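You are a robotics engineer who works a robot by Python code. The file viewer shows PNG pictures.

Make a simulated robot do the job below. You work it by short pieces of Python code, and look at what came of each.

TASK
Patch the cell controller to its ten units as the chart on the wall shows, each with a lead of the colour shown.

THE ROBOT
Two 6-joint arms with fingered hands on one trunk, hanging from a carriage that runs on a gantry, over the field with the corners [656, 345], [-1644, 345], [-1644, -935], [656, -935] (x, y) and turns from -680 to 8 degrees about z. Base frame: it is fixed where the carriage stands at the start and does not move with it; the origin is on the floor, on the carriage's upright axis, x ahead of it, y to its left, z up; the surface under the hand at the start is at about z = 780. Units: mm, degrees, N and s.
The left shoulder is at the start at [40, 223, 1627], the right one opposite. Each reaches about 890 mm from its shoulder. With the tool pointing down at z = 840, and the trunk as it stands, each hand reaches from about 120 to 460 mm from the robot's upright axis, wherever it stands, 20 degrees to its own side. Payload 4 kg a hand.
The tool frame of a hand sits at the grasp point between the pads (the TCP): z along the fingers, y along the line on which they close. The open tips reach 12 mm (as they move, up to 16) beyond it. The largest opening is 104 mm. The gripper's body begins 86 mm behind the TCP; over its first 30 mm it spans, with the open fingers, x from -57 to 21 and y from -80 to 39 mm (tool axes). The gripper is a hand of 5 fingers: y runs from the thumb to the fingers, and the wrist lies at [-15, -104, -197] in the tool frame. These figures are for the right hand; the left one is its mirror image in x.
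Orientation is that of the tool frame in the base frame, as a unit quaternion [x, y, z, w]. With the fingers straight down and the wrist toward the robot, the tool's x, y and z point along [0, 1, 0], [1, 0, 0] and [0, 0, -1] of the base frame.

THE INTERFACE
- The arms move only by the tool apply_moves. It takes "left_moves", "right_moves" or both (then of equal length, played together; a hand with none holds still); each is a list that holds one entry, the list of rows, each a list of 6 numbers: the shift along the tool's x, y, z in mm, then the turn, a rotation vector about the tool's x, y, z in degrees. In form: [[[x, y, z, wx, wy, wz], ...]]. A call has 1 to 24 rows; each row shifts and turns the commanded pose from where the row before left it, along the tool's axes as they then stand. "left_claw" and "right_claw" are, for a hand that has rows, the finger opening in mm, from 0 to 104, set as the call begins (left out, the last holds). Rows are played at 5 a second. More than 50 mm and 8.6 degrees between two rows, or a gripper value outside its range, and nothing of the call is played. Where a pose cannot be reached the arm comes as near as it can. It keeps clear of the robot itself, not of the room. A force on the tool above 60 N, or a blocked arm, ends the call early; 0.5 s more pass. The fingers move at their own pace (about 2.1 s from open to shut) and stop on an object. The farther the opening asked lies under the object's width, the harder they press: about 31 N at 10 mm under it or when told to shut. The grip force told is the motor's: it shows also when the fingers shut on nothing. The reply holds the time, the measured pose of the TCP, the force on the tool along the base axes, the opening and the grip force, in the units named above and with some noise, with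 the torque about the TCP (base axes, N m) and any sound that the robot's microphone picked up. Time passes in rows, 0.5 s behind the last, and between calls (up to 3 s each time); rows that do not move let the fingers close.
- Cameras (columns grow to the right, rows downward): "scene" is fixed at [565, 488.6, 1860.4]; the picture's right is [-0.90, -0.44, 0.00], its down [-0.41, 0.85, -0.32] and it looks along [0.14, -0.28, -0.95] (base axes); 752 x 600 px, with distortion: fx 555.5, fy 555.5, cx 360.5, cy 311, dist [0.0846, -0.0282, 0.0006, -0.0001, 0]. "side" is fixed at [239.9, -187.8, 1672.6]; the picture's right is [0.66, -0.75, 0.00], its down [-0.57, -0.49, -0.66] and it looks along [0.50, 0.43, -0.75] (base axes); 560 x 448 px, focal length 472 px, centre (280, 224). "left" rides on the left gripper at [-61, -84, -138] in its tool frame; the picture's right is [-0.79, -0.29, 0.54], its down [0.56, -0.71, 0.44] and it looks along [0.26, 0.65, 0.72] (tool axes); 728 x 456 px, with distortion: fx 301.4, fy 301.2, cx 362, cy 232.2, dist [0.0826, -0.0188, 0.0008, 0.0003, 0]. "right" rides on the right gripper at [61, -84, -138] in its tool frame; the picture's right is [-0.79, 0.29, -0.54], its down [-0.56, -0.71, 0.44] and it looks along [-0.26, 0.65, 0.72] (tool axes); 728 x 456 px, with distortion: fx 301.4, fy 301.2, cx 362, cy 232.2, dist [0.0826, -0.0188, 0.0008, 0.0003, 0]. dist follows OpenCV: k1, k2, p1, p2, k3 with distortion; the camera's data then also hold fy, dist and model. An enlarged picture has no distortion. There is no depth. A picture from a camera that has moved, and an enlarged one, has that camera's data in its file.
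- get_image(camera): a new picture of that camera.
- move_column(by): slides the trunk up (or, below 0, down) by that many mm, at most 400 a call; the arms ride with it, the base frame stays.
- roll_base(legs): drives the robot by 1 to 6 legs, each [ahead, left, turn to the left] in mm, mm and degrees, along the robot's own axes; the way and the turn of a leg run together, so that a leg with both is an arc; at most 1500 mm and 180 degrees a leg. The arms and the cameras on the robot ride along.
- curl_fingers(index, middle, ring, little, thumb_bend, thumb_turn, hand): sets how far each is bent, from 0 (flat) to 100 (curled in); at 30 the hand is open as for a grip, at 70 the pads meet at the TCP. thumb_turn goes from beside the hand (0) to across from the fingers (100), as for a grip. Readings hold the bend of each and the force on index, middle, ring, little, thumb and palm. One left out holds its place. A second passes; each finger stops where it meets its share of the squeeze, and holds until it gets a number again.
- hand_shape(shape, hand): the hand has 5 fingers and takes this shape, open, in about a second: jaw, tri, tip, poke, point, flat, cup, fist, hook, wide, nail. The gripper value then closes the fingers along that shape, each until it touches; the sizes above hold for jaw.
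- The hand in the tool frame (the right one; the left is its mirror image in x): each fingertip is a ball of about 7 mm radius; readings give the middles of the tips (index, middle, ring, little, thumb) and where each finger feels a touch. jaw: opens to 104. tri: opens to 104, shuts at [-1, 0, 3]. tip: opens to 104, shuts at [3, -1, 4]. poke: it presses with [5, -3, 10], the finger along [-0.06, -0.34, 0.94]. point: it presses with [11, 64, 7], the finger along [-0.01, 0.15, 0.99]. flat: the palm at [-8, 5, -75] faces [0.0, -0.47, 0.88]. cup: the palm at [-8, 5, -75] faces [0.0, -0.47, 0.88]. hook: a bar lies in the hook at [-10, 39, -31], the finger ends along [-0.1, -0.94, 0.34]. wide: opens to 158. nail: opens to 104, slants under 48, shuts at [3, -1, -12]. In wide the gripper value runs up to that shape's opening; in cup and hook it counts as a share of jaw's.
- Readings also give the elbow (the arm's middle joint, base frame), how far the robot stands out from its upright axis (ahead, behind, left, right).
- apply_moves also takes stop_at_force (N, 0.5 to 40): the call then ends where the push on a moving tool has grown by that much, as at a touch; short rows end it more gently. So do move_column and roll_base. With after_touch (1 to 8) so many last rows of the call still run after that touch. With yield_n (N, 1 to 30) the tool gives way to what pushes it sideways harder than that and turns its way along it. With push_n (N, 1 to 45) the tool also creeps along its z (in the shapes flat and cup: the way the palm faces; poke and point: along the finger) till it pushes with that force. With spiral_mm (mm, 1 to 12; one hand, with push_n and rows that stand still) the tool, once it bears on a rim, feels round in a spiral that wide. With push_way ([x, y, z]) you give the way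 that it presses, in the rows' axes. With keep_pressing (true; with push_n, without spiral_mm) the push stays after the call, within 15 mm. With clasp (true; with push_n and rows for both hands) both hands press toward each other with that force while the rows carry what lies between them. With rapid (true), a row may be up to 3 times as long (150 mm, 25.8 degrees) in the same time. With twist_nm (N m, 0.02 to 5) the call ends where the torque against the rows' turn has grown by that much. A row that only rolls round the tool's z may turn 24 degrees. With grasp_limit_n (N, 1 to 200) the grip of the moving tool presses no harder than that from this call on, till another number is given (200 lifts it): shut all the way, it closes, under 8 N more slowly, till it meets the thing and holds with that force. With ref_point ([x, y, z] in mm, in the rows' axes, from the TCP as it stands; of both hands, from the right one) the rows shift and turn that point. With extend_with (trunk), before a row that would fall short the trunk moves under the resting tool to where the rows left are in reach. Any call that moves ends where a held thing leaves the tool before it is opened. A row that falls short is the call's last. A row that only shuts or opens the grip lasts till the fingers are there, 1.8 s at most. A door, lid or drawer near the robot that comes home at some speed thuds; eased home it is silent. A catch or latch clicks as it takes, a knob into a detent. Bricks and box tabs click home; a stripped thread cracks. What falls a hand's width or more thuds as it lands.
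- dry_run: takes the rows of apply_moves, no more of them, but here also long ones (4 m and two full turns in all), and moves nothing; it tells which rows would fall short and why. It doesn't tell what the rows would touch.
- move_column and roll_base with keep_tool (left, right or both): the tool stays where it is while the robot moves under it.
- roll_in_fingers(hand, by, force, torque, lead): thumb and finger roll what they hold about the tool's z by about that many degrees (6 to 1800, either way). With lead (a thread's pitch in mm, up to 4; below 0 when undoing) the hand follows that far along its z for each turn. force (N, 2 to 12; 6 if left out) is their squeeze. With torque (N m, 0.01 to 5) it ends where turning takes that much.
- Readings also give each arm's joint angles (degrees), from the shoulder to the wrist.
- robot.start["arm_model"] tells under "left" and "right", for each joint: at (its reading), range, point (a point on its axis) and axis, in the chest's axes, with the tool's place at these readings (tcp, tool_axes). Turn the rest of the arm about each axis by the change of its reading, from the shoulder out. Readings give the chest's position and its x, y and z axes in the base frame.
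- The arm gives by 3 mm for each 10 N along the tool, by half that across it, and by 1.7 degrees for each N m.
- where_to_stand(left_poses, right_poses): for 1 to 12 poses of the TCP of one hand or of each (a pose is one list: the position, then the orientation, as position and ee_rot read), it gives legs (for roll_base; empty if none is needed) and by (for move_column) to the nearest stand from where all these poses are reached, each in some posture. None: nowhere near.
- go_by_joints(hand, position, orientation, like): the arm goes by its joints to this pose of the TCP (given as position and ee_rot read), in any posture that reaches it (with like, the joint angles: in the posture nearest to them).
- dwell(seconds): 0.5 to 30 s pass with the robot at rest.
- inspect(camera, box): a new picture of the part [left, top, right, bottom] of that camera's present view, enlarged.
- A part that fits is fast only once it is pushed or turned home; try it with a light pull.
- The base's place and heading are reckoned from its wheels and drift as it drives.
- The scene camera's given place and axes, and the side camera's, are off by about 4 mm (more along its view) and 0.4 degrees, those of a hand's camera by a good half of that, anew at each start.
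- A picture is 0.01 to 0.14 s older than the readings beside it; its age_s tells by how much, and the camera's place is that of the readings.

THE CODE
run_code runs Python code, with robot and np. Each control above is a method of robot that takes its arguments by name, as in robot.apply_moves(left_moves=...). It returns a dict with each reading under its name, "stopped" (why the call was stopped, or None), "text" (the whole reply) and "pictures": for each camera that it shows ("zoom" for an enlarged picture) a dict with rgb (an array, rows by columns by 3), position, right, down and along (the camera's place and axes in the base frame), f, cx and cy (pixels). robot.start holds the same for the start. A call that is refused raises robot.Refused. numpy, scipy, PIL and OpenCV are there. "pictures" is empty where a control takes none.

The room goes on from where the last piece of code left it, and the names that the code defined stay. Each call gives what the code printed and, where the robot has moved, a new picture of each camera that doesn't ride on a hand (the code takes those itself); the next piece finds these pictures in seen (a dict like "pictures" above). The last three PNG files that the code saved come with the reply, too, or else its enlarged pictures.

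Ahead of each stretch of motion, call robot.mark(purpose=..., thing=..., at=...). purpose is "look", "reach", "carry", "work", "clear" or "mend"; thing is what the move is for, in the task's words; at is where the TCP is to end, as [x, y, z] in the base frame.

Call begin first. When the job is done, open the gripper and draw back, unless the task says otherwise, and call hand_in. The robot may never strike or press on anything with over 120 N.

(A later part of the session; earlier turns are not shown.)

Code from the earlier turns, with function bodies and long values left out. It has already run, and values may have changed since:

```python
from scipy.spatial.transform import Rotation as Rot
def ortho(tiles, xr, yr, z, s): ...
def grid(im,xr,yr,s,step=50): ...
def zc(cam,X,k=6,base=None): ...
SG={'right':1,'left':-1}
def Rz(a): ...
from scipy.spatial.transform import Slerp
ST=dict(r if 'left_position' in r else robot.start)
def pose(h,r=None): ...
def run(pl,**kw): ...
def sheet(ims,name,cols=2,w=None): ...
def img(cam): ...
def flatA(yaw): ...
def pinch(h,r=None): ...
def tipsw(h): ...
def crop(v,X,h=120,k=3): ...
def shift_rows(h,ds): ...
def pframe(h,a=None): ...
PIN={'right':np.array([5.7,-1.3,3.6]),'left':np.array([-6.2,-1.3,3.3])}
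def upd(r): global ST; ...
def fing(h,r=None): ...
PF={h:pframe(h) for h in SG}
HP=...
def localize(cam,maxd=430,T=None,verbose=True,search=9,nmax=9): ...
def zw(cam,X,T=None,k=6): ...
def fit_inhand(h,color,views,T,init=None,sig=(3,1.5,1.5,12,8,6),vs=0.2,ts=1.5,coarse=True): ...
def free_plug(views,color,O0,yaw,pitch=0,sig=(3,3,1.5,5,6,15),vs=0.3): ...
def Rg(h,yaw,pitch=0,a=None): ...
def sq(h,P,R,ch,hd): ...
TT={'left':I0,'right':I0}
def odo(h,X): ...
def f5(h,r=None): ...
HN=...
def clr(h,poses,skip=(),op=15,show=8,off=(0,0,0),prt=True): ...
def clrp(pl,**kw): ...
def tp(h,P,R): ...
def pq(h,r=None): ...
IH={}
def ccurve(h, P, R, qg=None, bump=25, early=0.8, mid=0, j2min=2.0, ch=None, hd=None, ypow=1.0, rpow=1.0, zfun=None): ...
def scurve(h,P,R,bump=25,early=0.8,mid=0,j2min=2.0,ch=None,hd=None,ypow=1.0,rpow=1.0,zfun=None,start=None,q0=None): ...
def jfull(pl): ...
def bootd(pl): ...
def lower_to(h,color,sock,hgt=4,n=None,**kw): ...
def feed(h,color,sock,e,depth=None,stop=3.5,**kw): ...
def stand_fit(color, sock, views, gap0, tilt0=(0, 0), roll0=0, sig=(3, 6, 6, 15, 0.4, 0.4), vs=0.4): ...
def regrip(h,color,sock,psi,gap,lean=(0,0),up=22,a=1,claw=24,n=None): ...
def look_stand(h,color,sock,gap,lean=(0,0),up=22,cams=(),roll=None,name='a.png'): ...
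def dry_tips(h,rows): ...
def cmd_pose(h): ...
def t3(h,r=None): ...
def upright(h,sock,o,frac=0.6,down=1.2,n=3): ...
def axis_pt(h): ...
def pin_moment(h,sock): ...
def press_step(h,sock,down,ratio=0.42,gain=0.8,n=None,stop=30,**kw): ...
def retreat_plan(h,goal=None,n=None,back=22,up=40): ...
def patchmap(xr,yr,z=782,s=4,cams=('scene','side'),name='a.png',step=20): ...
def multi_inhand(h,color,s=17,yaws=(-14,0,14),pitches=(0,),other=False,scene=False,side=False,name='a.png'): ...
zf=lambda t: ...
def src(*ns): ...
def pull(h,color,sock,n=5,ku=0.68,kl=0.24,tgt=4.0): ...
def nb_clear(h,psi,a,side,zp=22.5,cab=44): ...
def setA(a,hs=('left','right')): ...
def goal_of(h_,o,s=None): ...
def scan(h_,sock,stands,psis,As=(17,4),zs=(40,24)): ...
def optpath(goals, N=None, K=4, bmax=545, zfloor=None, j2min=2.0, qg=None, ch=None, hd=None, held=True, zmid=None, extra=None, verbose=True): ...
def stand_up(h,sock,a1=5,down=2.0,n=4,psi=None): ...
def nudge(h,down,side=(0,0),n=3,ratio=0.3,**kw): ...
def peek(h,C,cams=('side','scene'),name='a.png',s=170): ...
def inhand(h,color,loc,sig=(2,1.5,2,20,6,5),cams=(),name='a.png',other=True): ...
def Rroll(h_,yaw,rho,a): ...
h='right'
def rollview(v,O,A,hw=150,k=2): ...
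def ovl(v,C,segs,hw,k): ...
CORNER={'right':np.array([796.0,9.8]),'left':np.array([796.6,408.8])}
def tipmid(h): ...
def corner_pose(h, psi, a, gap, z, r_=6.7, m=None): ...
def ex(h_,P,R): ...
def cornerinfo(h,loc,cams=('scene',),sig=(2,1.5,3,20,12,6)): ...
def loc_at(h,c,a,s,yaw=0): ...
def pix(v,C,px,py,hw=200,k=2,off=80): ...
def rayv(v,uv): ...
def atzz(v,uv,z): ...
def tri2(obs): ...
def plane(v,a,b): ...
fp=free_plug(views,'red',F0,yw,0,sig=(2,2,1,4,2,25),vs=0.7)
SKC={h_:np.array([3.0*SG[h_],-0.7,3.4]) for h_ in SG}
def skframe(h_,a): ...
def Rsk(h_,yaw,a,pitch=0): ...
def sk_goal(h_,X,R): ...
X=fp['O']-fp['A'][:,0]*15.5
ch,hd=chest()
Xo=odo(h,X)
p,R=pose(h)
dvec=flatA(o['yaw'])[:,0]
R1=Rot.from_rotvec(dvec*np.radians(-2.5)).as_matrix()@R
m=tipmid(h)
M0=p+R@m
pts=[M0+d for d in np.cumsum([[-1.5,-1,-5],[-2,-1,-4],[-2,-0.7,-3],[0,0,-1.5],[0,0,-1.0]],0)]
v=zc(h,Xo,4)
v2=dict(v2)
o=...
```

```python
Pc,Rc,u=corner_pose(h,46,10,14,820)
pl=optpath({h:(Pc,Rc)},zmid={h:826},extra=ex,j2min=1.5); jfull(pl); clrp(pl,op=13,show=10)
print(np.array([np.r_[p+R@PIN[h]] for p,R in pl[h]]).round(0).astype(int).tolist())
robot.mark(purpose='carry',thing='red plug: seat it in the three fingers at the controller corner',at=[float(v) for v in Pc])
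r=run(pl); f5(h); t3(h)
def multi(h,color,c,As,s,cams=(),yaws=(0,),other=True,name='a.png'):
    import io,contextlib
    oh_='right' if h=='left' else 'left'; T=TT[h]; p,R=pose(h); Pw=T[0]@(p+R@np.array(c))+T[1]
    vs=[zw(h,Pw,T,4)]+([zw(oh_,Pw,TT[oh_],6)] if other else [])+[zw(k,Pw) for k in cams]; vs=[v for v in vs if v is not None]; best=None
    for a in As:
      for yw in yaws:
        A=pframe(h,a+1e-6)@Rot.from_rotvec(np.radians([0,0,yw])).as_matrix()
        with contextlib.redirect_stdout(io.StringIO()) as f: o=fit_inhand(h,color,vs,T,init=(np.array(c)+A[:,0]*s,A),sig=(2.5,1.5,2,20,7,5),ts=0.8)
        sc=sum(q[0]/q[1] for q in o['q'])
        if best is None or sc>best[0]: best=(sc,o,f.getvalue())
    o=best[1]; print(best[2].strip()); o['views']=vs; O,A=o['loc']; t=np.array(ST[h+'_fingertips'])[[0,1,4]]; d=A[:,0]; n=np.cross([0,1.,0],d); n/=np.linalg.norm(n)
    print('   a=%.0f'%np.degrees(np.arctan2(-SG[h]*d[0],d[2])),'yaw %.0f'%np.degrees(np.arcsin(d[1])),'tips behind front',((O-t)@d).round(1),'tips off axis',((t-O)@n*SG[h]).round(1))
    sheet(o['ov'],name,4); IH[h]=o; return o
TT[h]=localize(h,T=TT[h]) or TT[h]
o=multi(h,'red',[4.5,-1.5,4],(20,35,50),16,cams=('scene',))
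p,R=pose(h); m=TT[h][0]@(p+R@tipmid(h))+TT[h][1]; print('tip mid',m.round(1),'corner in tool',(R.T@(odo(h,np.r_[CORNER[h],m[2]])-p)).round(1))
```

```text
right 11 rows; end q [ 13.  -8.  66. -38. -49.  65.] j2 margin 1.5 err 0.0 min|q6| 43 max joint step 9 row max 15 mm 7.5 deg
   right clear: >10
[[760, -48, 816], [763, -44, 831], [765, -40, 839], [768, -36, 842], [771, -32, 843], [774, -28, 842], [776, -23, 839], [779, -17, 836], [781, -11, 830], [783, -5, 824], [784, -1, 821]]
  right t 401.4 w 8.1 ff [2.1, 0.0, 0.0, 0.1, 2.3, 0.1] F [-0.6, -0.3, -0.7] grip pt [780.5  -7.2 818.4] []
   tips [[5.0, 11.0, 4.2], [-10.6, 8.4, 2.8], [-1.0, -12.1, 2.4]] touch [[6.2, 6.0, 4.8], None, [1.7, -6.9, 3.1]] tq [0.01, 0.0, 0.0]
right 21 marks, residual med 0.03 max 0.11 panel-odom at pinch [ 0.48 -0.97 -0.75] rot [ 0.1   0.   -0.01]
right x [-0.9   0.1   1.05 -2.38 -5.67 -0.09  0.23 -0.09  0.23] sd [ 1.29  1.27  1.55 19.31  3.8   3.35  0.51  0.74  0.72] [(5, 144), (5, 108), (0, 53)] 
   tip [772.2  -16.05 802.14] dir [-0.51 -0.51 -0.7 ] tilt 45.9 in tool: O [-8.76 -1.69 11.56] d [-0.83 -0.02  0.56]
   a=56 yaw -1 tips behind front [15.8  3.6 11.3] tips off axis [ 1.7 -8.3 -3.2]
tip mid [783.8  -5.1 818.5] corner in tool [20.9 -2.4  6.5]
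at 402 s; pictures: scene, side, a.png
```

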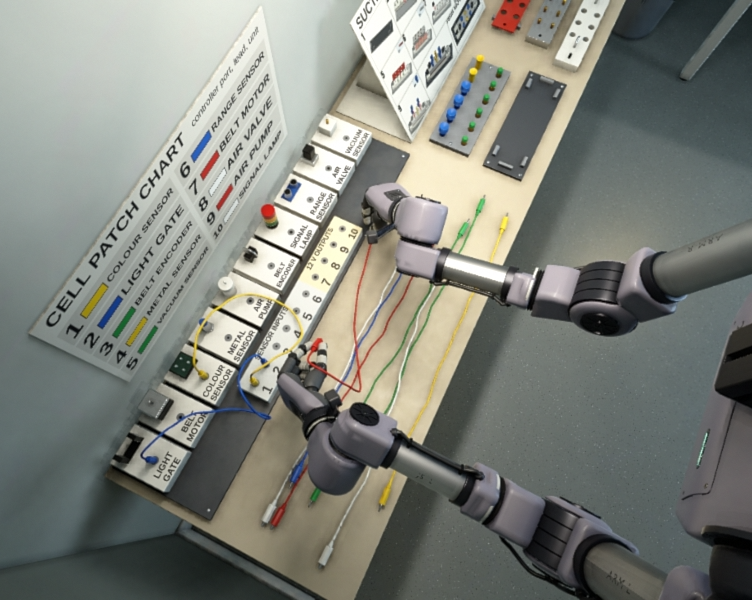

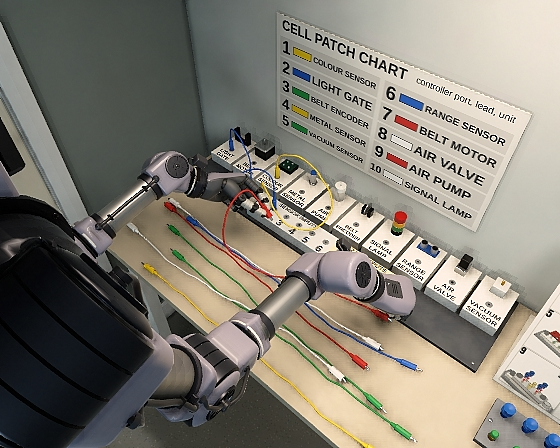

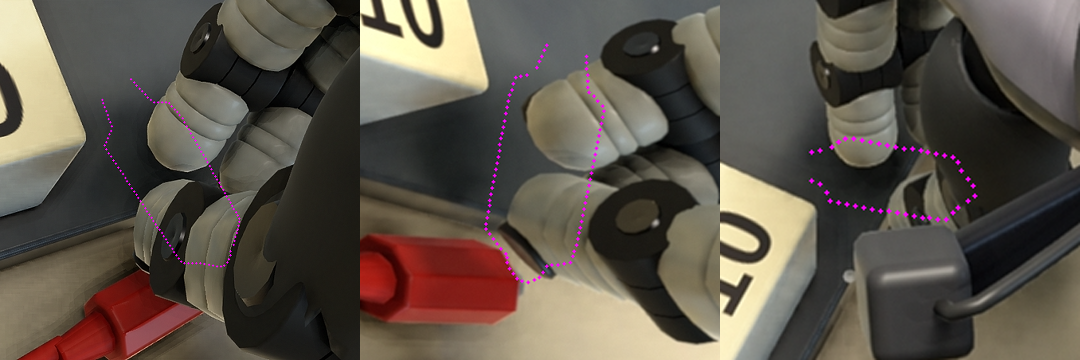

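```python
C=np.array([768,-5,787.]); v=zc('side',C,6); vl=zw('left',C,TT['left'],6); vr=zw('right',C,TT['right'],3)
mm=patchmap((700,830),(-80,90),z=787,s=5,cams=('side',),name='b.png')
sheet([grid(ortho([vv],(720,820),(-50,50),787,5),(720,820),(-50,50),5,20) for vv in (vl,vr)],'a.png')
```

```text
at 402 s; pictures: b.png, a.png
```

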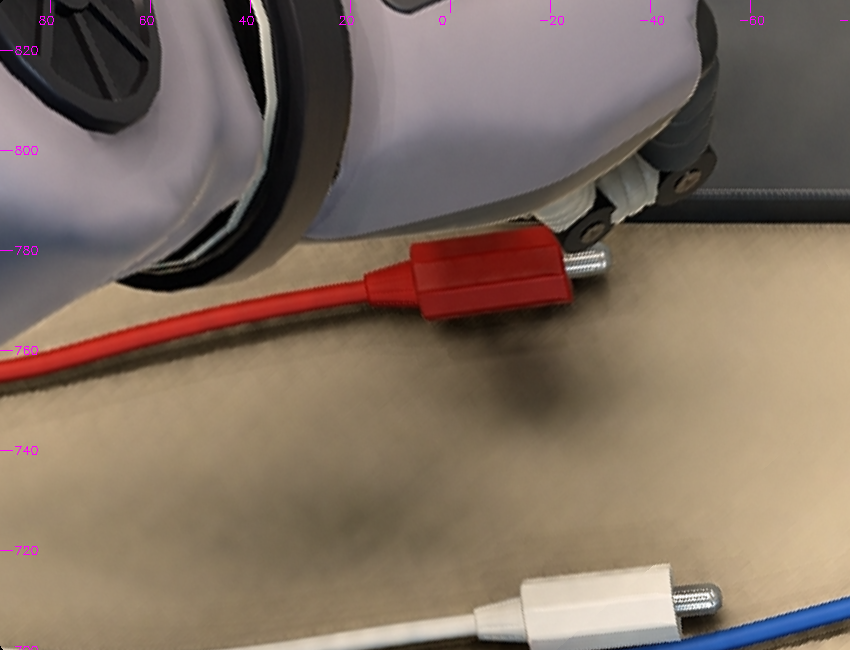

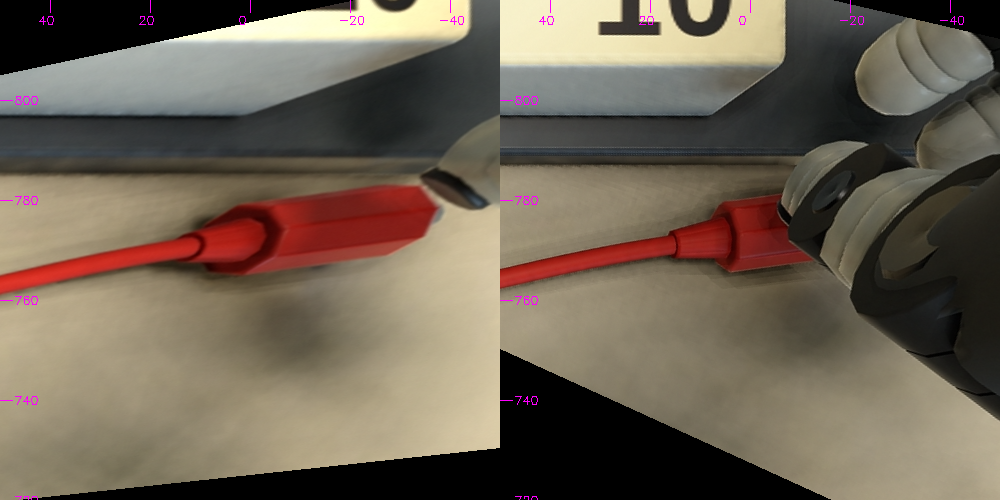

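```python
setA(26,('right',))
upd(robot.curl_fingers(hand=h,index=62.5,middle=66,thumb_bend=63.5,thumb_turn=95.6)); fing(h)
R1=TT[h][0].T@Rg(h,-48,0); it=np.array(ST[h+'_fingertips'][0]); at_i=lambda X:(odo(h,X)-R1@(it-PIN[h]),R1)
P1=at_i([778,25,808])[0]; print(sq(h,P1,R1,ch,hd))
pl=optpath({h:(P1,R1)},zmid={h:822},extra=ex); jfull(pl); clrp(pl,op=17,show=8)
print(np.array([p+R@PIN[h] for p,R in pl[h]]).round(0).astype(int).tolist())
sw=[tp(h,*at_i(X)) for X in ([778.5,25,797],[777,24,790.5],[771,19,789.8],[764,13,789.8],[758,8,789.8])]; clr(h,sw,op=17,show=8)
sheet([np.zeros((8,8,3),np.uint8)],'a.png')
```

```text
right bend [62.0, 66.0, 95.0, 96.0, 63.0, 97.0] tips [7.2, 17.4, 3.7] [6.9, -18.6, 3.0] ff 0.0 0.0 w 20.3 grip 0.0 F [0.0, -0.7, -0.4] touch [] tipsw [[799.9, -13.3, 820.4], [773.9, 11.7, 819.9]] 
[   1    0   61 -142   -9   72] e0 j12
  right 17 rows; end q [   1.    0.   61. -142.   -9.   72.] j2 margin 2.0 err 0.0 min|q6| 9 max joint step 10 row max 5 mm 7.4 deg
   right clear: ctrl/itip 5 @13
[[786, -2, 821], [785, -4, 823], [783, -5, 824], [781, -5, 826], [778, -5, 829], [777, -4, 831], [777, -3, 832], [776, -1, 832], [774, 0, 832], [771, 2, 833], [768, 5, 833], [766, 7, 831], [767, 8, 826], [768, 9, 821], [768, 10, 816], [766, 12, 812], [764, 13, 810]]
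   right clear: table/ttip 4 @2, L3r/tIP 5 @4, plate/itip 6 @1
at 403 s; pictures: scene, side, a.png
```

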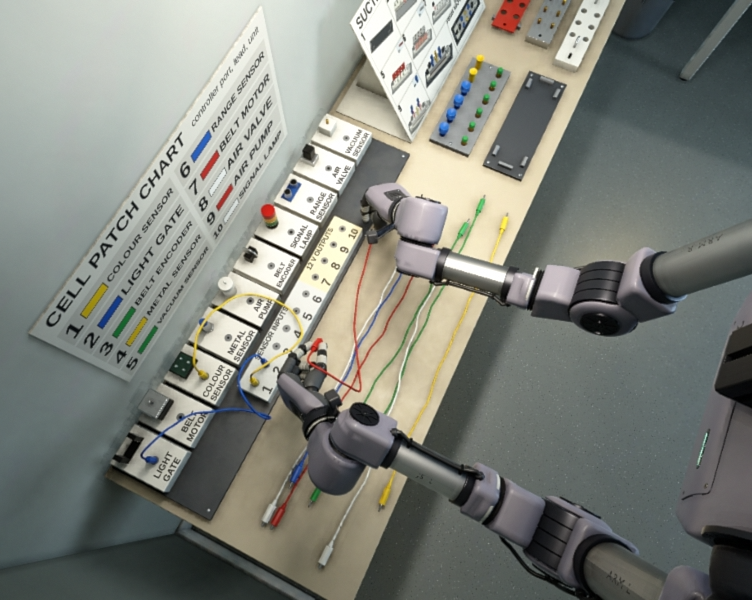

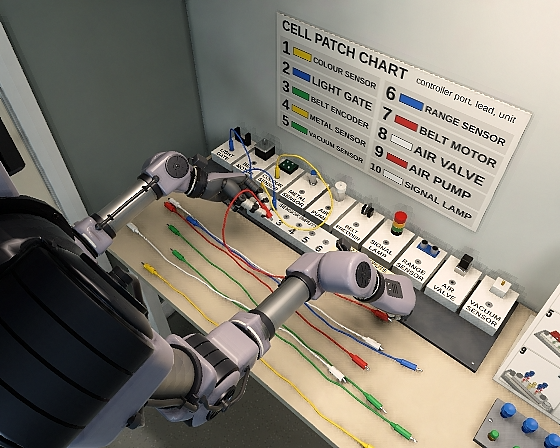

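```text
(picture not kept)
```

```python
R1=TT[h][0].T@Rg(h,-58,0); P1=at_i([778,25,806])[0]; print(sq(h,P1,R1,ch,hd))
pl=optpath({h:(P1,R1)},zmid={h:822},extra=ex); jfull(pl); clrp(pl,op=17,show=8)
robot.mark(purpose='mend',thing='red plug: sweep it away from the plate',at=[float(v) for v in at_i([760,8,790])[0]])
r=run(pl,grasp_limit_n=200); TT[h]=localize(h,T=TT[h]) or TT[h]; print(tipsw(h),odo(h,[778,25,806]))
sw=[tp(h,*at_i(X)) for X in ([778.5,25,798],[777,24,791],[772,19,790],[766,13,790],[761,7,790])]; clr(h,sw,op=17,show=8)
r=run({h:sw},stop_at_force=5); fing(h)
mm=patchmap((700,830),(-80,90),z=787,s=5,cams=('side',),name='b.png'); sheet([crop(zc(h,[765,-5,787],3),[765,-5,787],200,1),crop(zw('left',[765,-5,787],TT['left'],6),[765,-5,787],200,1)],'a.png')
```

```text
[   4   -5   55 -125  -21   54] e0 j6
  right 15 rows; end q [   4.   -5.   55. -125.  -21.   54.] j2 margin 2.0 err 0.0 min|q6| 21 max joint step 8 row max 9 mm 7.4 deg
   right clear: ctrl/iDIP 6 @12
right only 0 marks
[[777.3, 26.5, 807.7], [746.1, 6.7, 808.2]] [777.51  25.94 806.71]
   right clear: table/ttip 5 @2, plate/itip 6 @1
  right bend [61.0, 66.0, 95.0, 96.0, 63.0, 97.0] tips [7.2, 18.4, 4.3] [6.9, -18.6, 3.0] ff 0.0 0.1 w 20.6 grip 0.1 F [-0.7, 0.2, 0.0] touch [] tipsw [[762.3, 7.7, 790.8], [731.0, -12.2, 791.0]]
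at 409 s; pictures: scene, side, b.png, a.png
```

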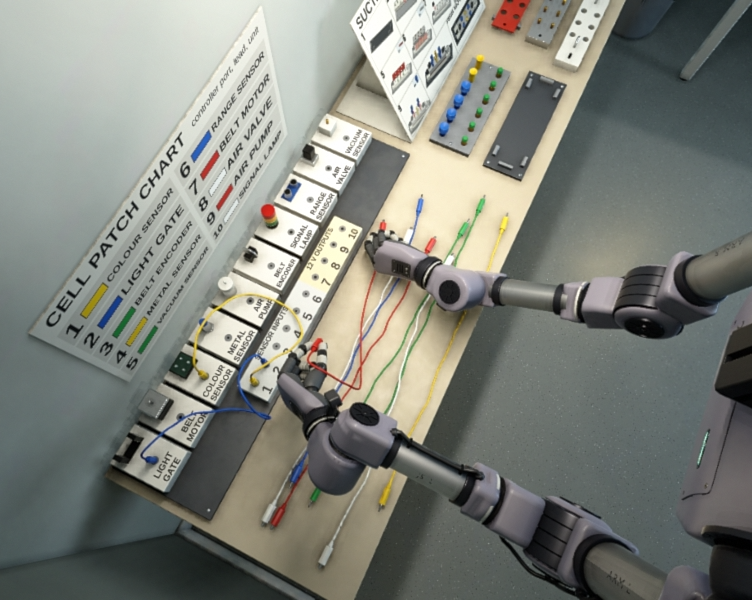

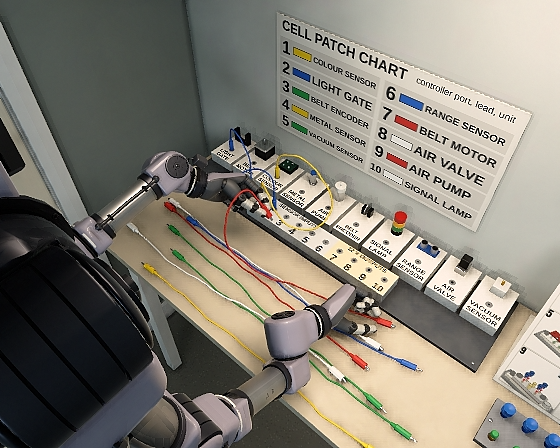

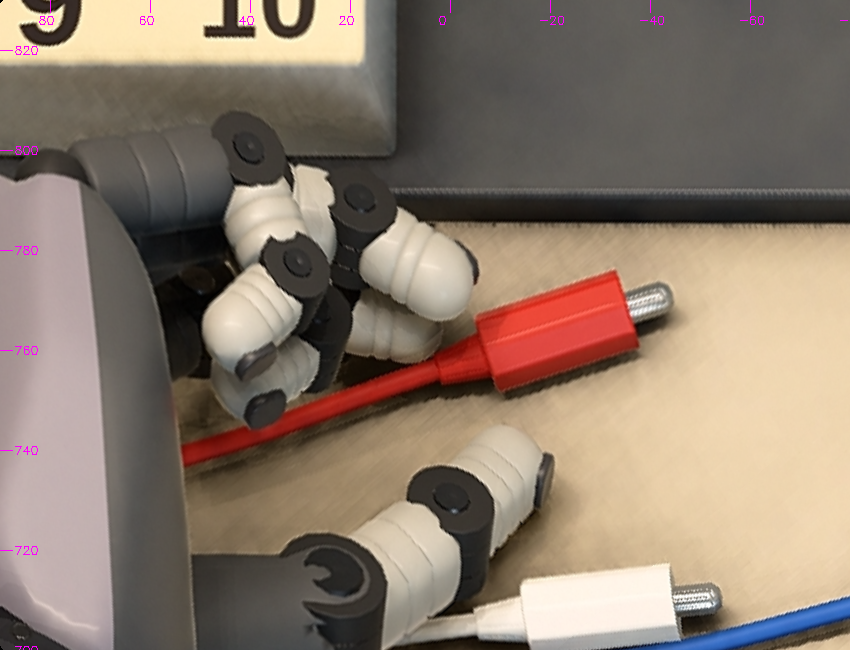

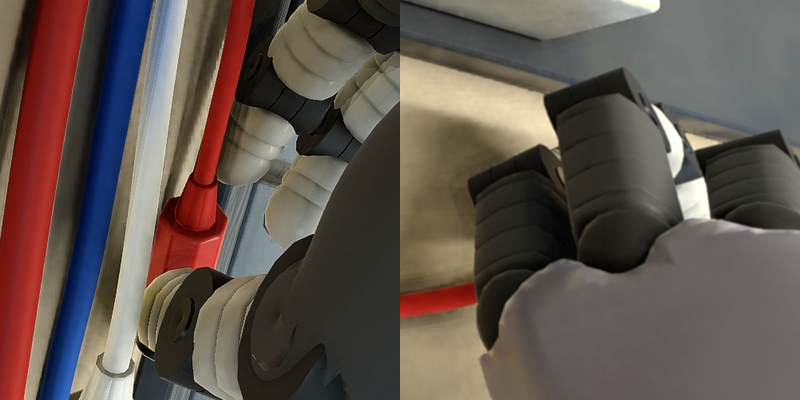

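```python
F0=np.array([768,-35,787.]); v=zc(h,F0+[-5,18,0],4); v2=zc('side',F0,6)
o=free_plug([v,v2],'red',F0,-73,0,sig=(2,2,1.2,3,1,20),vs=1.0); sheet(o['ov']+[rollview(v,o['O'],o['A'],90,2)],'a.png',3)
Xm=o['O']-o['A'][:,0]*15; print(Xm)
for yw in (-73,-69,-65):
    R1=Rg(h,yw,0); print(yw,sq(h,np.r_[Xm[:2],788.5],R1,ch,hd)); clr(h,[tp(h,np.r_[Xm[:2]-[2,0.5],788.5],R1)],op=18,show=6)
```

```text
red front [768.99 -34.67 787.33] yaw -71.8 pitch 0.1 roll -5.1 sd [0.82 0.39 0.22 0.45 0.35 2.12] [(39, 129), (73, 81)]
[764.3  -20.42 787.36]
-73 [  12   -6   39 -118  -37   56] e0 j5
   right clear: plate/iDIP -3 @0, table/ttip 1 @0, ctrl/iPIP 3 @0
-69 [  10   -5   42 -120  -33   57] e0 j6
   right clear: plate/iDIP -1 @0, table/ttip 1 @0, ctrl/iDIP 6 @0
-65 [   8   -4   45 -123  -28   59] e0 j8
   right clear: plate/iDIP 0 @0, table/ttip 1 @0
at 409 s; pictures: a.png
```

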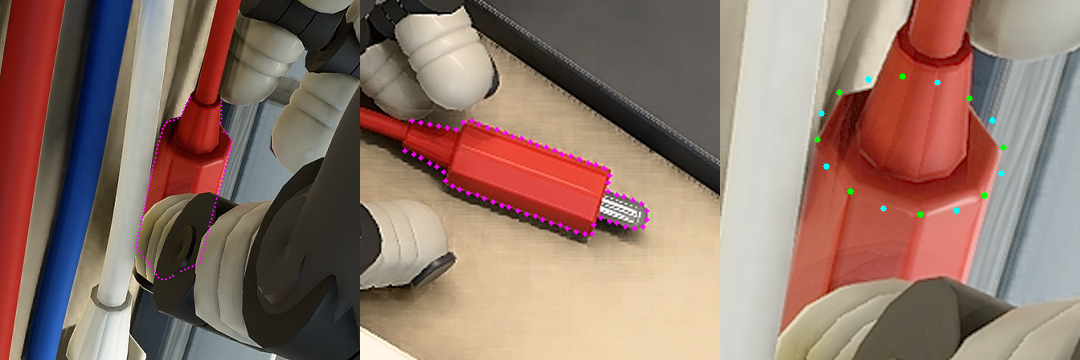

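```python
R1=Rg(h,-69,0); A_=flatA(-71); m=tipmid(h); p,R=pose(h); M0=p+R@m; Xg=np.r_[Xm[:2],788.9]
wp=[(Xg-A_[:,0]*12-A_[:,1]*8+[0,0,1.8]-R1@(m-PIN[h]),Slerp([0,1],Rot.from_matrix(np.array([R,R1])))(0.6).as_matrix()),(Xg-A_[:,1]*7.5+[0,0,1]-R1@(m-PIN[h]),R1),(Xg-A_[:,1]*4.0-R1@(m-PIN[h]),R1)]
pl={h:[tp(h,*w) for w in wp]}; pl[h]=[tp(h,(pinch(h)+wp[0][0])/2,Slerp([0,1],Rot.from_matrix(np.array([R,R1])))(0.25).as_matrix())]+pl[h]; clrp(pl,op=18,show=5); jfull(pl)
robot.mark(purpose='reach',thing='red plug',at=[float(v) for v in Xg])
r=run(pl,stop_at_force=4); fing(h)
v=zc(h,F0+[-5,18,0],4); v2=zc('side',F0,6)
o=free_plug([v,v2],'red',o['O']-[2,0,0],-71,0,sig=(2,2,1.2,4,1,20),vs=1.0); sheet(o['ov'],'a.png',3)
p,R=pose(h); print('tip mid rel. plug (along, side, up)',((p+R@tipmid(h))-o['O'])@flatA(o['yaw']))
```

```text
right clear: plate/iDIP 2 @3, table/ttip 3 @3
  right 4 rows; end q [   9.   -5.   44. -119.  -32.   56.] j2 margin 6.4 err 0.0 min|q6| 23 max joint step 4 row max 12 mm 4.5 deg
  right bend [61.0, 65.0, 95.0, 96.0, 63.0, 97.0] tips [7.2, 18.4, 4.3] [6.9, -18.6, 3.0] ff 0.0 0.1 w 20.6 grip 1.7 F [-3.2, -0.2, 2.2] touch [[-11.3, 49.1, -27.8]] tipsw [[774.4, -16.9, 788.9], [739.8, -30.1, 789.0]] stopped in row 4 (right hand): the force on the tool changed by as much as was asked; the commanded pose now lies on the row's line, as far along as the tool got
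red front [765.32 -40.21 787.69] yaw -76.6 pitch 0.9 roll 6.5 sd [0.6  0.44 0.1  0.46 0.18 1.9 ] [(63, 130), (53, 84)]
tip mid rel. plug (along, side, up) [-18.13  -4.11   1.27]
at 411 s; pictures: scene, side, a.png
```

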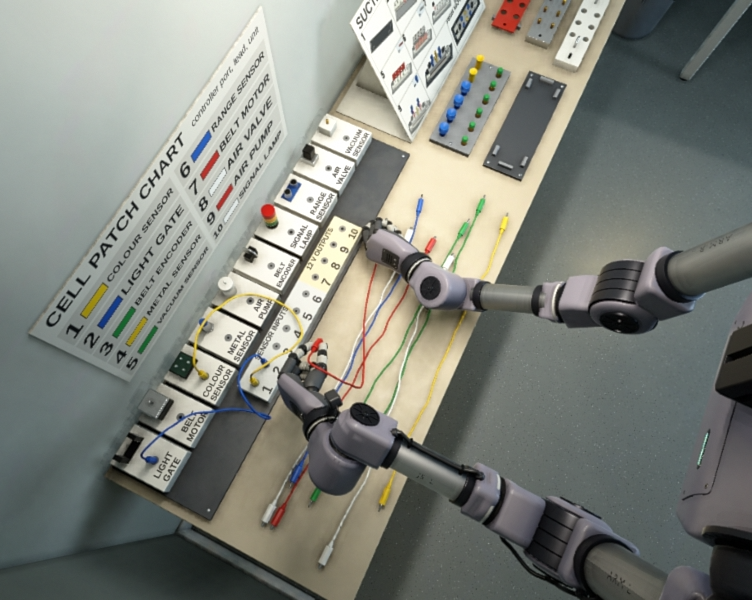

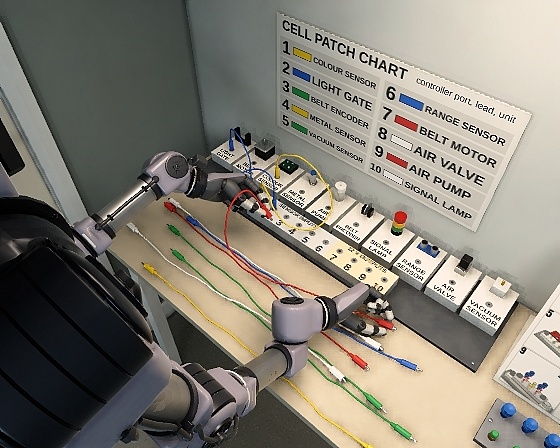

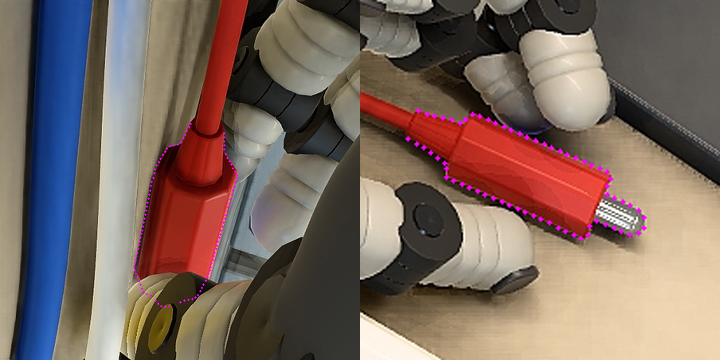

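```python
A_=flatA(-76.6)
r=upd(robot.apply_moves(right_moves=shift_rows(h,[A_[:,0]*3.5-A_[:,1]*2.0+[0,0,-0.2]]))); fing(h)
upd(robot.curl_fingers(hand=h,index=69.7,middle=70,thumb_bend=69.3,thumb_turn=95.6)); pq(h); fing(h); t3(h)
sheet([crop(zc(h,Xm,4),Xm,180,1),crop(zc('side',Xm,6),Xm,180,1)],'a.png',3)
```

```text
right bend [61.0, 68.0, 95.0, 96.0, 63.0, 97.0] tips [7.2, 18.4, 4.3] [6.9, -18.6, 3.0] ff 0.1 0.0 w 20.7 grip 0.1 F [0.5, -0.8, 0.8] touch [] tipsw [[774.5, -19.8, 789.3], [739.9, -33.1, 789.4]] 
  right t 412.9 w 7.6 ff 7.7 8.2 F [0.1, -0.6, 1.9] tips [[6.6, 12.8, 6.8], [4.5, -9.6, 3.2]]  I off(up-side,axial) [ 0.4 -1.7] T off(up-side,axial) [-2.2 -0.7] pinch [756.  -27.7 790.7]  
  right bend [63.0, 70.0, 95.0, 96.0, 68.0, 99.0] tips [6.6, 12.8, 6.8] [4.5, -9.6, 3.2] ff 7.7 8.2 w 7.6 grip 7.4 F [0.1, -0.6, 1.9] touch [[7.0, 9.3, 5.0], [6.8, -3.7, 3.7]] tipsw [[770.0, -24.6, 788.7], [748.4, -31.1, 791.8]] 
   tips [[6.6, 12.8, 6.8], [-10.1, 6.9, 3.8], [4.5, -9.6, 3.2]] touch [[7.0, 9.3, 5.0], None, [6.8, -3.7, 3.7]] tq [0.0, 0.01, 0.01]
at 413 s; pictures: scene, side, a.png
```

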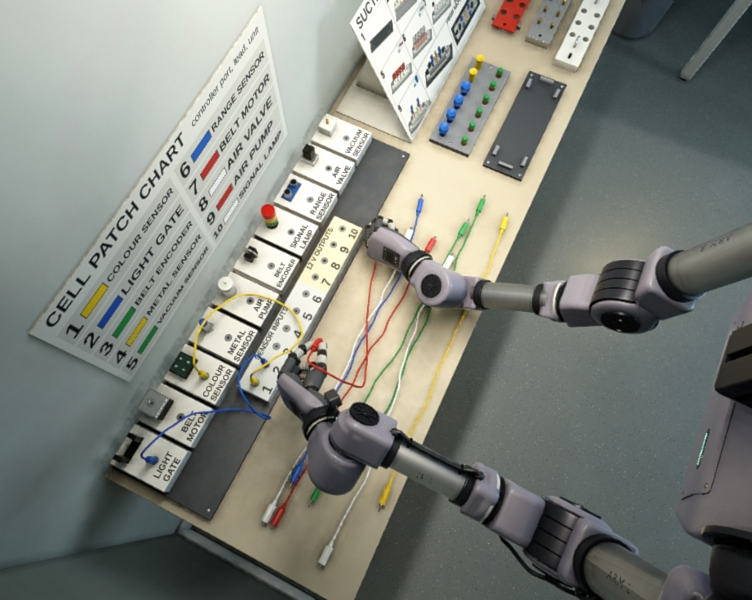

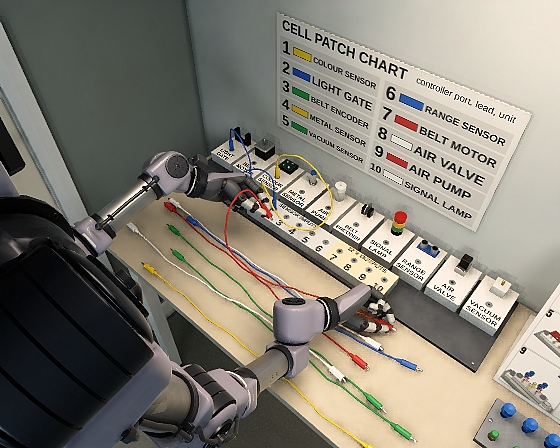

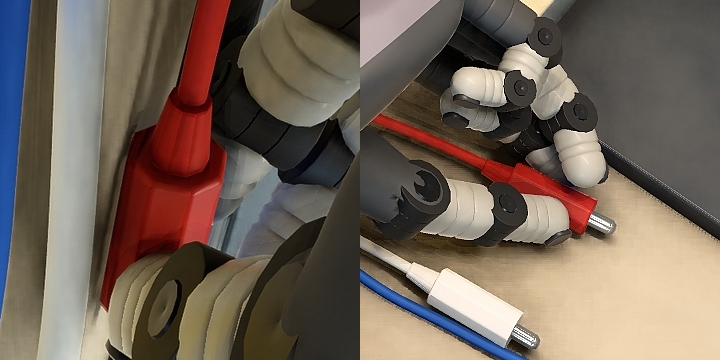

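```python
robot.mark(purpose='carry',thing='red plug to port 9',at=[754.,-28.,806.])
r=upd(robot.apply_moves(right_moves=shift_rows(h,[[0,0,3],[-1,0,7],[-1,0,6]]))); pq(h); t3(h)
def tilt(h,a=None):
    t=np.array(ST[h+'_fingertips'])[[0,4]]; T=ST.get(h+'_touch')
    if not T or not T[0] or not T[4]: print('   no pinch'); return None
    L=t[0]-t[1]; L/=np.linalg.norm(L); d=(PF[h] if a is None else pframe(h,a))[:,0]; n=np.cross(L,d)*SG[h]; n/=np.linalg.norm(n)
    v=[np.array(T[0])-t[0],np.array(T[4])-t[1]]; an=[np.degrees(np.arctan2(x@n,abs(x@L))) for x in v]; print('   outward tilt: index %.0f thumb %.0f'%tuple(an)); return np.mean(an)
tilt(h)
sheet([crop(zc(h,pinch(h),4),pinch(h),180,1),crop(zc('side',pinch(h),6),pinch(h),180,1)],'a.png',3)
```

```text
right t 414.2 w 0.0 ff 0.0 0.0 F [-0.3, 0.2, -1.3] tips [[6.1, 2.4, 2.7], [6.0, -11.0, 3.1]]  pinch [753.5 -29.1 802.6] stopped in row 3 (right hand): the held thing left the tool; the commanded pose is now the measured one 
   tips [[6.1, 2.4, 2.7], [-10.1, 6.9, 3.8], [6.0, -11.0, 3.1]] touch [None, None, None] tq [0.0, 0.0, -0.02]
   no pinch
at 414 s; pictures: scene, side, a.png
```

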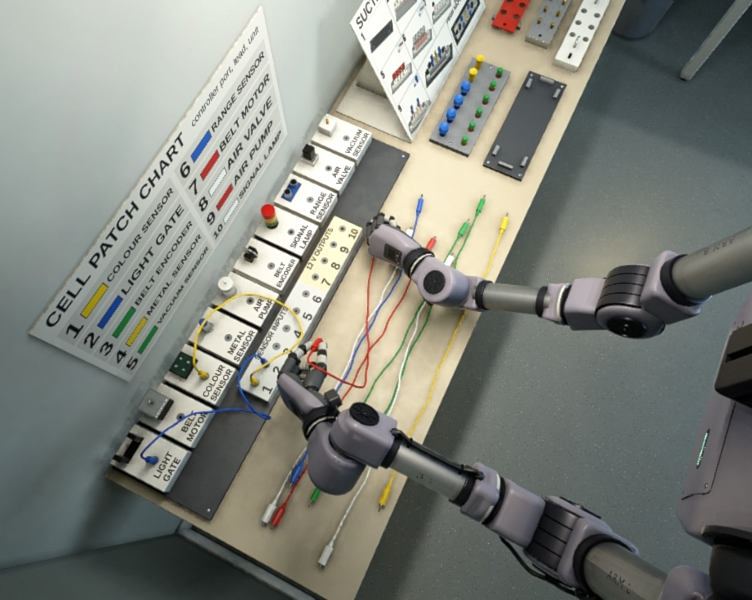

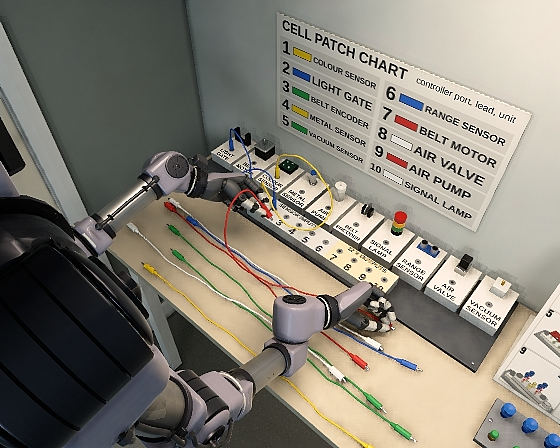

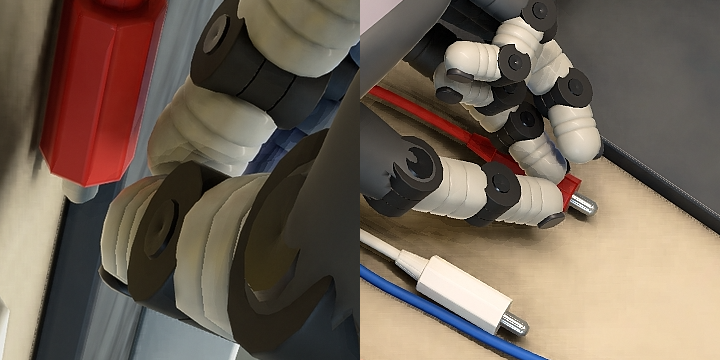

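```python
robot.mark(purpose='mend',thing='red plug: pinch it lower',at=[757.,-27.,794.])
upd(robot.curl_fingers(hand=h,index=63.2,middle=69,thumb_bend=64.3,thumb_turn=95.4)); fing(h)
v=zc(h,Xm+[0,-5,0],4); v2=zc('side',Xm,6)
o=free_plug([v,v2],'red',o['O']-[3,0,0],-77,0,sig=(3,3,1.2,6,1,20),vs=1.0); sheet(o['ov']+[rollview(v,o['O'],o['A'],90,2)],'a.png',3)
p,R=pose(h); print('tip mid rel. plug (along, side, up)',((p+R@tipmid(h))-o['O'])@flatA(o['yaw']))
HP_ext=HP.copy(); print(HN.index('iPIP'))
```

```text
right bend [63.0, 69.0, 95.0, 96.0, 65.0, 98.0] tips [7.2, 16.4, 4.2] [6.1, -15.1, 3.3] ff 0.0 0.0 w 16.7 grip 0.0 F [0.9, -0.2, 0.0] touch [] tipsw [[769.9, -22.2, 801.3], [740.7, -34.0, 802.1]] 
red front [763.98 -38.22 787.03] yaw -85.2 pitch -0.3 roll 3.3 sd [0.43 0.34 0.09 0.42 0.14 1.64] [(113, 151), (51, 81)]
tip mid rel. plug (along, side, up) [-10.8   -7.8   14.66]
4
at 415 s; pictures: scene, side, a.png
```

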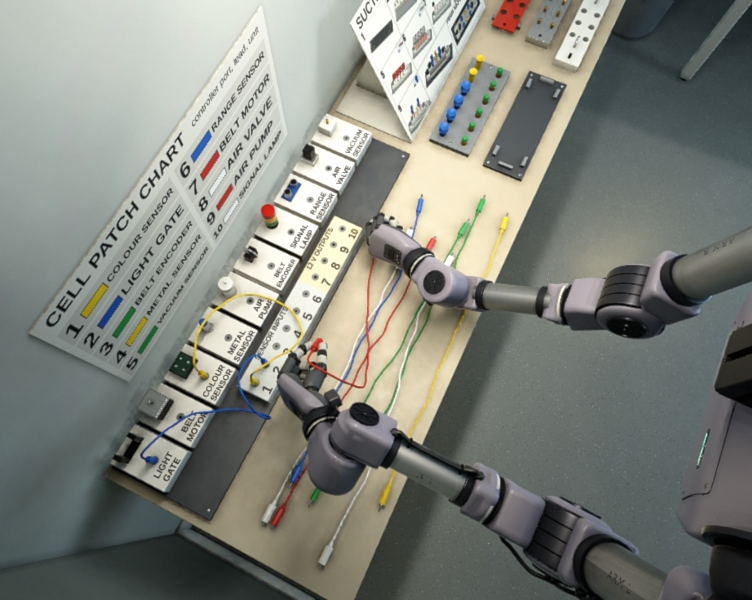

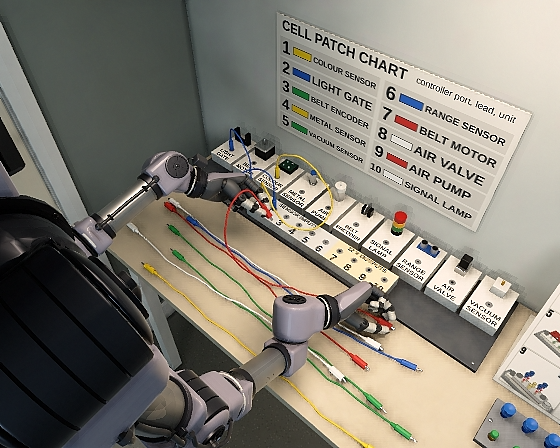

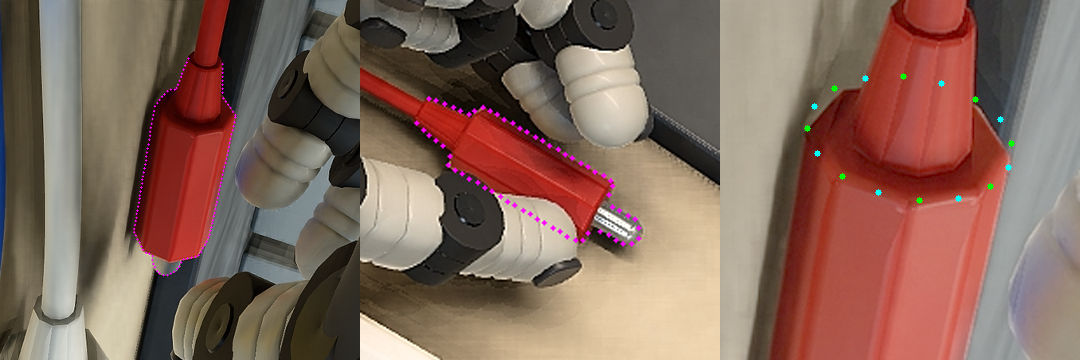

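```python
HP[4]=[8,38,-28]
R1=Rg(h,-63,0); m=tipmid(h); p,R=pose(h); sl=Slerp([0,1],Rot.from_matrix(np.array([R,R1])))
pts=[([760,-25,801],0.7),([762,-23.5,796.5],1),([759.5,-23.5,792],1),([756,-24,789.8],1),([754.5,-24.3,788.9],1),([755,-24,788.1],1),([755,-24,787.6],1)]
pl={h:[(np.array(x)-sl(t).as_matrix()@m,sl(t).as_matrix()) for x,t in pts]}; clrp(pl,op=16,show=5); jfull(pl)
r=run(pl,stop_at_force=2.5); fing(h)
v=zc(h,Xm+[-6,-5,0],4); v2=zc('side',Xm,6)
o=free_plug([v,v2],'red',o['O']-[4,0,0],-76,0,sig=(3,3,1.2,8,1,20),vs=1.0); sheet(o['ov']+[rollview(v,o['O'],o['A'],90,2)],'a.png',3)
p,R=pose(h); print('tip mid rel. plug (along, side, up)',((p+R@tipmid(h))-o['O'])@flatA(o['yaw']))
```

```text
right clear: table/ttip 1 @6, L3r/tIP 4 @6
  right 7 rows; end q [   5.   -2.   49. -124.  -25.   59.] j2 margin 7.8 err 0.0 min|q6| 25 max joint step 5 row max 6 mm 4.4 deg
  right bend [63.0, 69.0, 95.0, 96.0, 65.0, 98.0] tips [7.2, 16.4, 4.2] [6.1, -15.1, 3.3] ff 0.2 0.0 w 17.1 grip 0.0 F [-0.4, 0.4, 0.0] touch [] tipsw [[769.8, -16.3, 786.0], [742.0, -31.1, 786.8]] 
red front [760.27 -39.75 786.79] yaw -82.0 pitch -0.0 roll -4.9 sd [0.71 0.41 0.12 0.44 0.22 1.76] [(57, 155), (50, 80)]
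tip mid rel. plug (along, side, up) [-16.48  -2.09  -0.39]
at 417 s; pictures: scene, side, a.png
```

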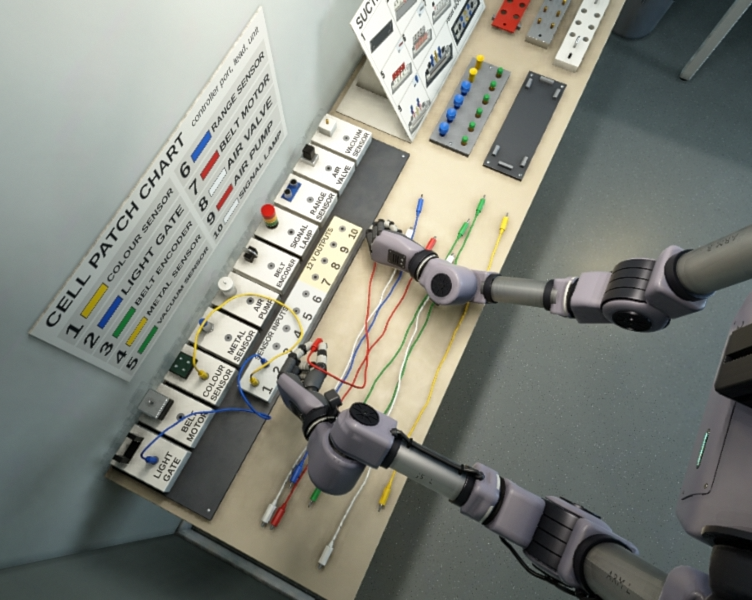

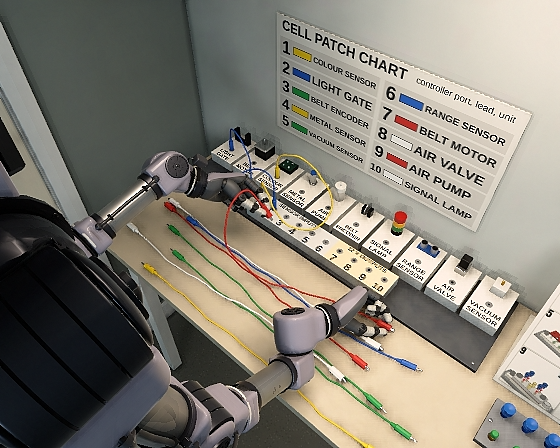

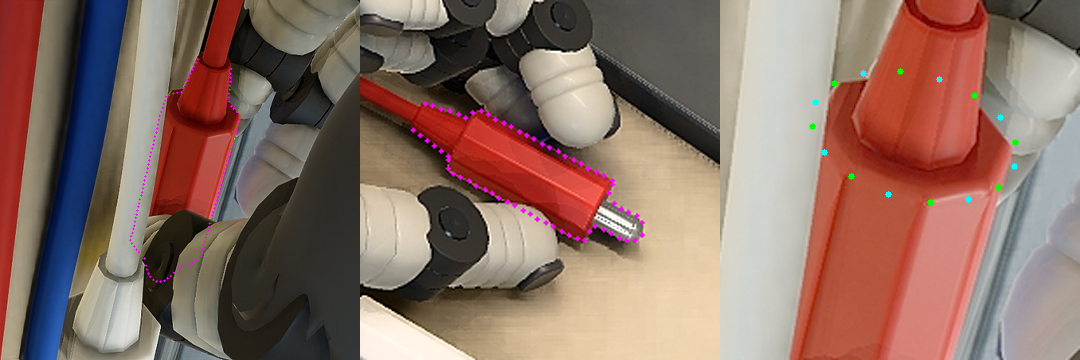

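```python
p,R=pose(h); m=tipmid(h); R1=Rz(-4.5)@R; M0=p+R@m
r=run({h:[(M0+[0.3,-1,0.3]-R1@m,R1)]}); fing(h)
upd(robot.curl_fingers(hand=h,index=69.2,middle=69.8,thumb_bend=68.8,thumb_turn=95.4)); pq(h); fing(h); t3(h); tilt(h)
sheet([crop(zc(h,Xm,4),Xm,180,1),crop(zc('side',Xm,6),Xm,180,1)],'a.png',3)
```

```text
right bend [63.0, 69.0, 95.0, 96.0, 65.0, 98.0] tips [7.2, 16.4, 4.2] [6.1, -15.1, 3.3] ff 0.0 0.1 w 17.7 grip 0.1 F [0.0, 0.6, 0.1] touch [] tipsw [[771.7, -18.1, 787.5], [742.9, -30.9, 788.3]] 
  right t 418.7 w 8.5 ff 5.7 5.6 F [-0.3, -0.1, 0.8] tips [[7.0, 14.3, 5.3], [6.1, -8.6, 1.9]]  I off(up-side,axial) [ 1.  -0.7] T off(up-side,axial) [-0.6  2.1] pinch [755.1 -25.7 789.2]  
  right bend [62.0, 69.0, 95.0, 96.0, 67.0, 98.0] tips [7.0, 14.3, 5.3] [6.1, -8.6, 1.9] ff 5.7 5.6 w 8.5 grip 5.9 F [-0.3, -0.1, 0.8] touch [[6.4, 9.3, 4.0], [5.7, -4.3, 4.2]] tipsw [[769.8, -20.1, 787.5], [747.8, -27.1, 789.4]] 
   tips [[7.0, 14.3, 5.3], [-9.7, 8.5, 3.9], [6.1, -8.6, 1.9]] touch [[6.4, 9.3, 4.0], None, [5.7, -4.3, 4.2]] tq [0.0, -0.03, -0.02]
   outward tilt: index -7 thumb 3
at 419 s; pictures: scene, side, a.png
```

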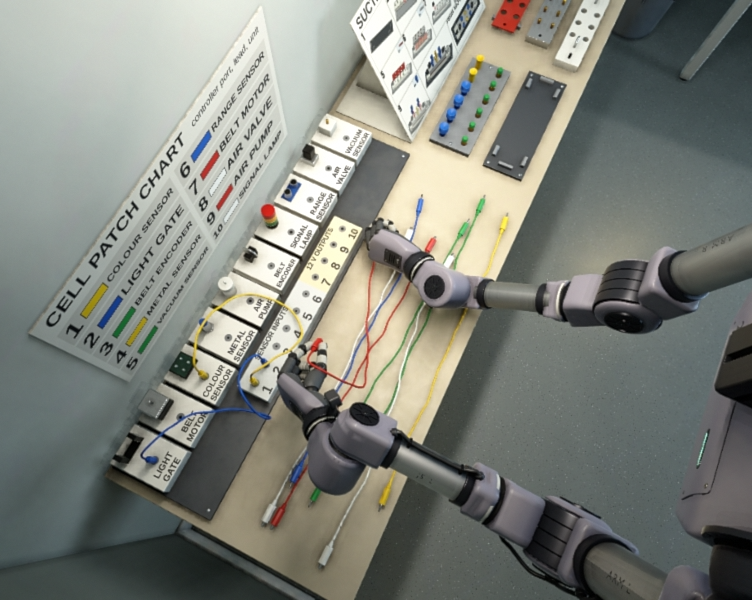

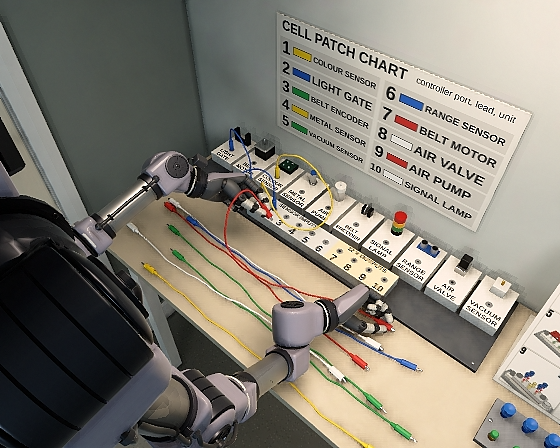

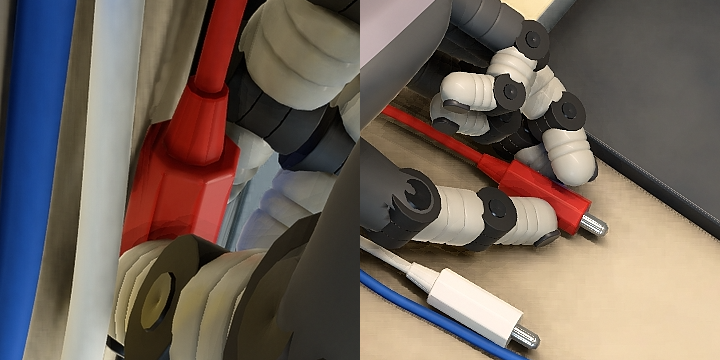

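```python
robot.mark(purpose='carry',thing='red plug: seat it in the three fingers at the controller corner',at=[783.,-4.,820.])
r=upd(robot.apply_moves(right_moves=shift_rows(h,[[0,0,3],[-1,0,8],[-1,0,8]]))); pq(h); tl=tilt(h)
if tl is not None and tl<14:
    Pc,Rc,u=corner_pose(h,50,10,10,820)
    pl=optpath({h:(Pc,Rc)},zmid={h:824},extra=ex,j2min=1.5); jfull(pl); clrp(pl,op=13,show=10)
    r=run(pl); pq(h); tilt(h)
    TT[h]=localize(h,T=TT[h]) or TT[h]
    o=multi(h,'red',tipmid(h),(22,34),15,cams=('scene',),yaws=(-8,))
    p,R=pose(h); m=TT[h][0]@(p+R@tipmid(h))+TT[h][1]; print('tip mid',m.round(1),'corner in tool',(R.T@(odo(h,np.r_[CORNER[h],m[2]])-p)).round(1))
else: sheet([img(h)],'a.png')
```

```text
right t 419.8 w 8.1 ff 5.7 5.7 F [-0.1, 0.9, -0.9] tips [[7.0, 14.3, 5.3], [5.9, -7.3, 1.8]]  I off(up-side,axial) [-0.4  0.2] T off(up-side,axial) [-1.   1.7] pinch [753.1 -25.1 807.7]  
   outward tilt: index 12 thumb 11
  right 14 rows; end q [ 12.  -8.  68. -35. -47.  59.] j2 margin 1.5 err 0.0 min|q6| 29 max joint step 9 row max 11 mm 7.2 deg
   right clear: ctrl/iPIP 9 @0
  right t 423.1 w 8.0 ff 5.7 5.7 F [-0.9, 0.1, -0.7] tips [[7.0, 14.3, 5.3], [5.9, -7.3, 1.8]]  I off(up-side,axial) [0.4 0.3] T off(up-side,axial) [-1.4  1.6] pinch [780.1   0.2 821.3]  
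   outward tilt: index 1 thumb 14
right 21 marks, residual med 0.04 max 0.17 panel-odom at pinch [-0.08 -2.1  -0.33] rot [ 0.14 -0.01 -0.06]
right x [-2.9  -1.94 -1.95 -5.96  6.7  -6.83 -0.97  0.64  0.31] sd [0.58 0.62 0.18 1.26 0.17 0.76 0.34 0.44 0.57] [(53, 153), (54, 126), (20, 52)] 
   tip [774.6   -1.39 801.02] dir [-0.38 -0.05 -0.92] tilt 22.7 in tool: O [ 3.44 -2.47 14.83] d [-0.44 -0.28  0.85]
   a=27 yaw -17 tips behind front [14.5  6.6 10.8] tips off axis [ -1.2 -16.7  -3.8]
tip mid [784.1  -4.4 821.3] corner in tool [24.7  3.2  6.7]
at 423 s; pictures: scene, side, a.png
```

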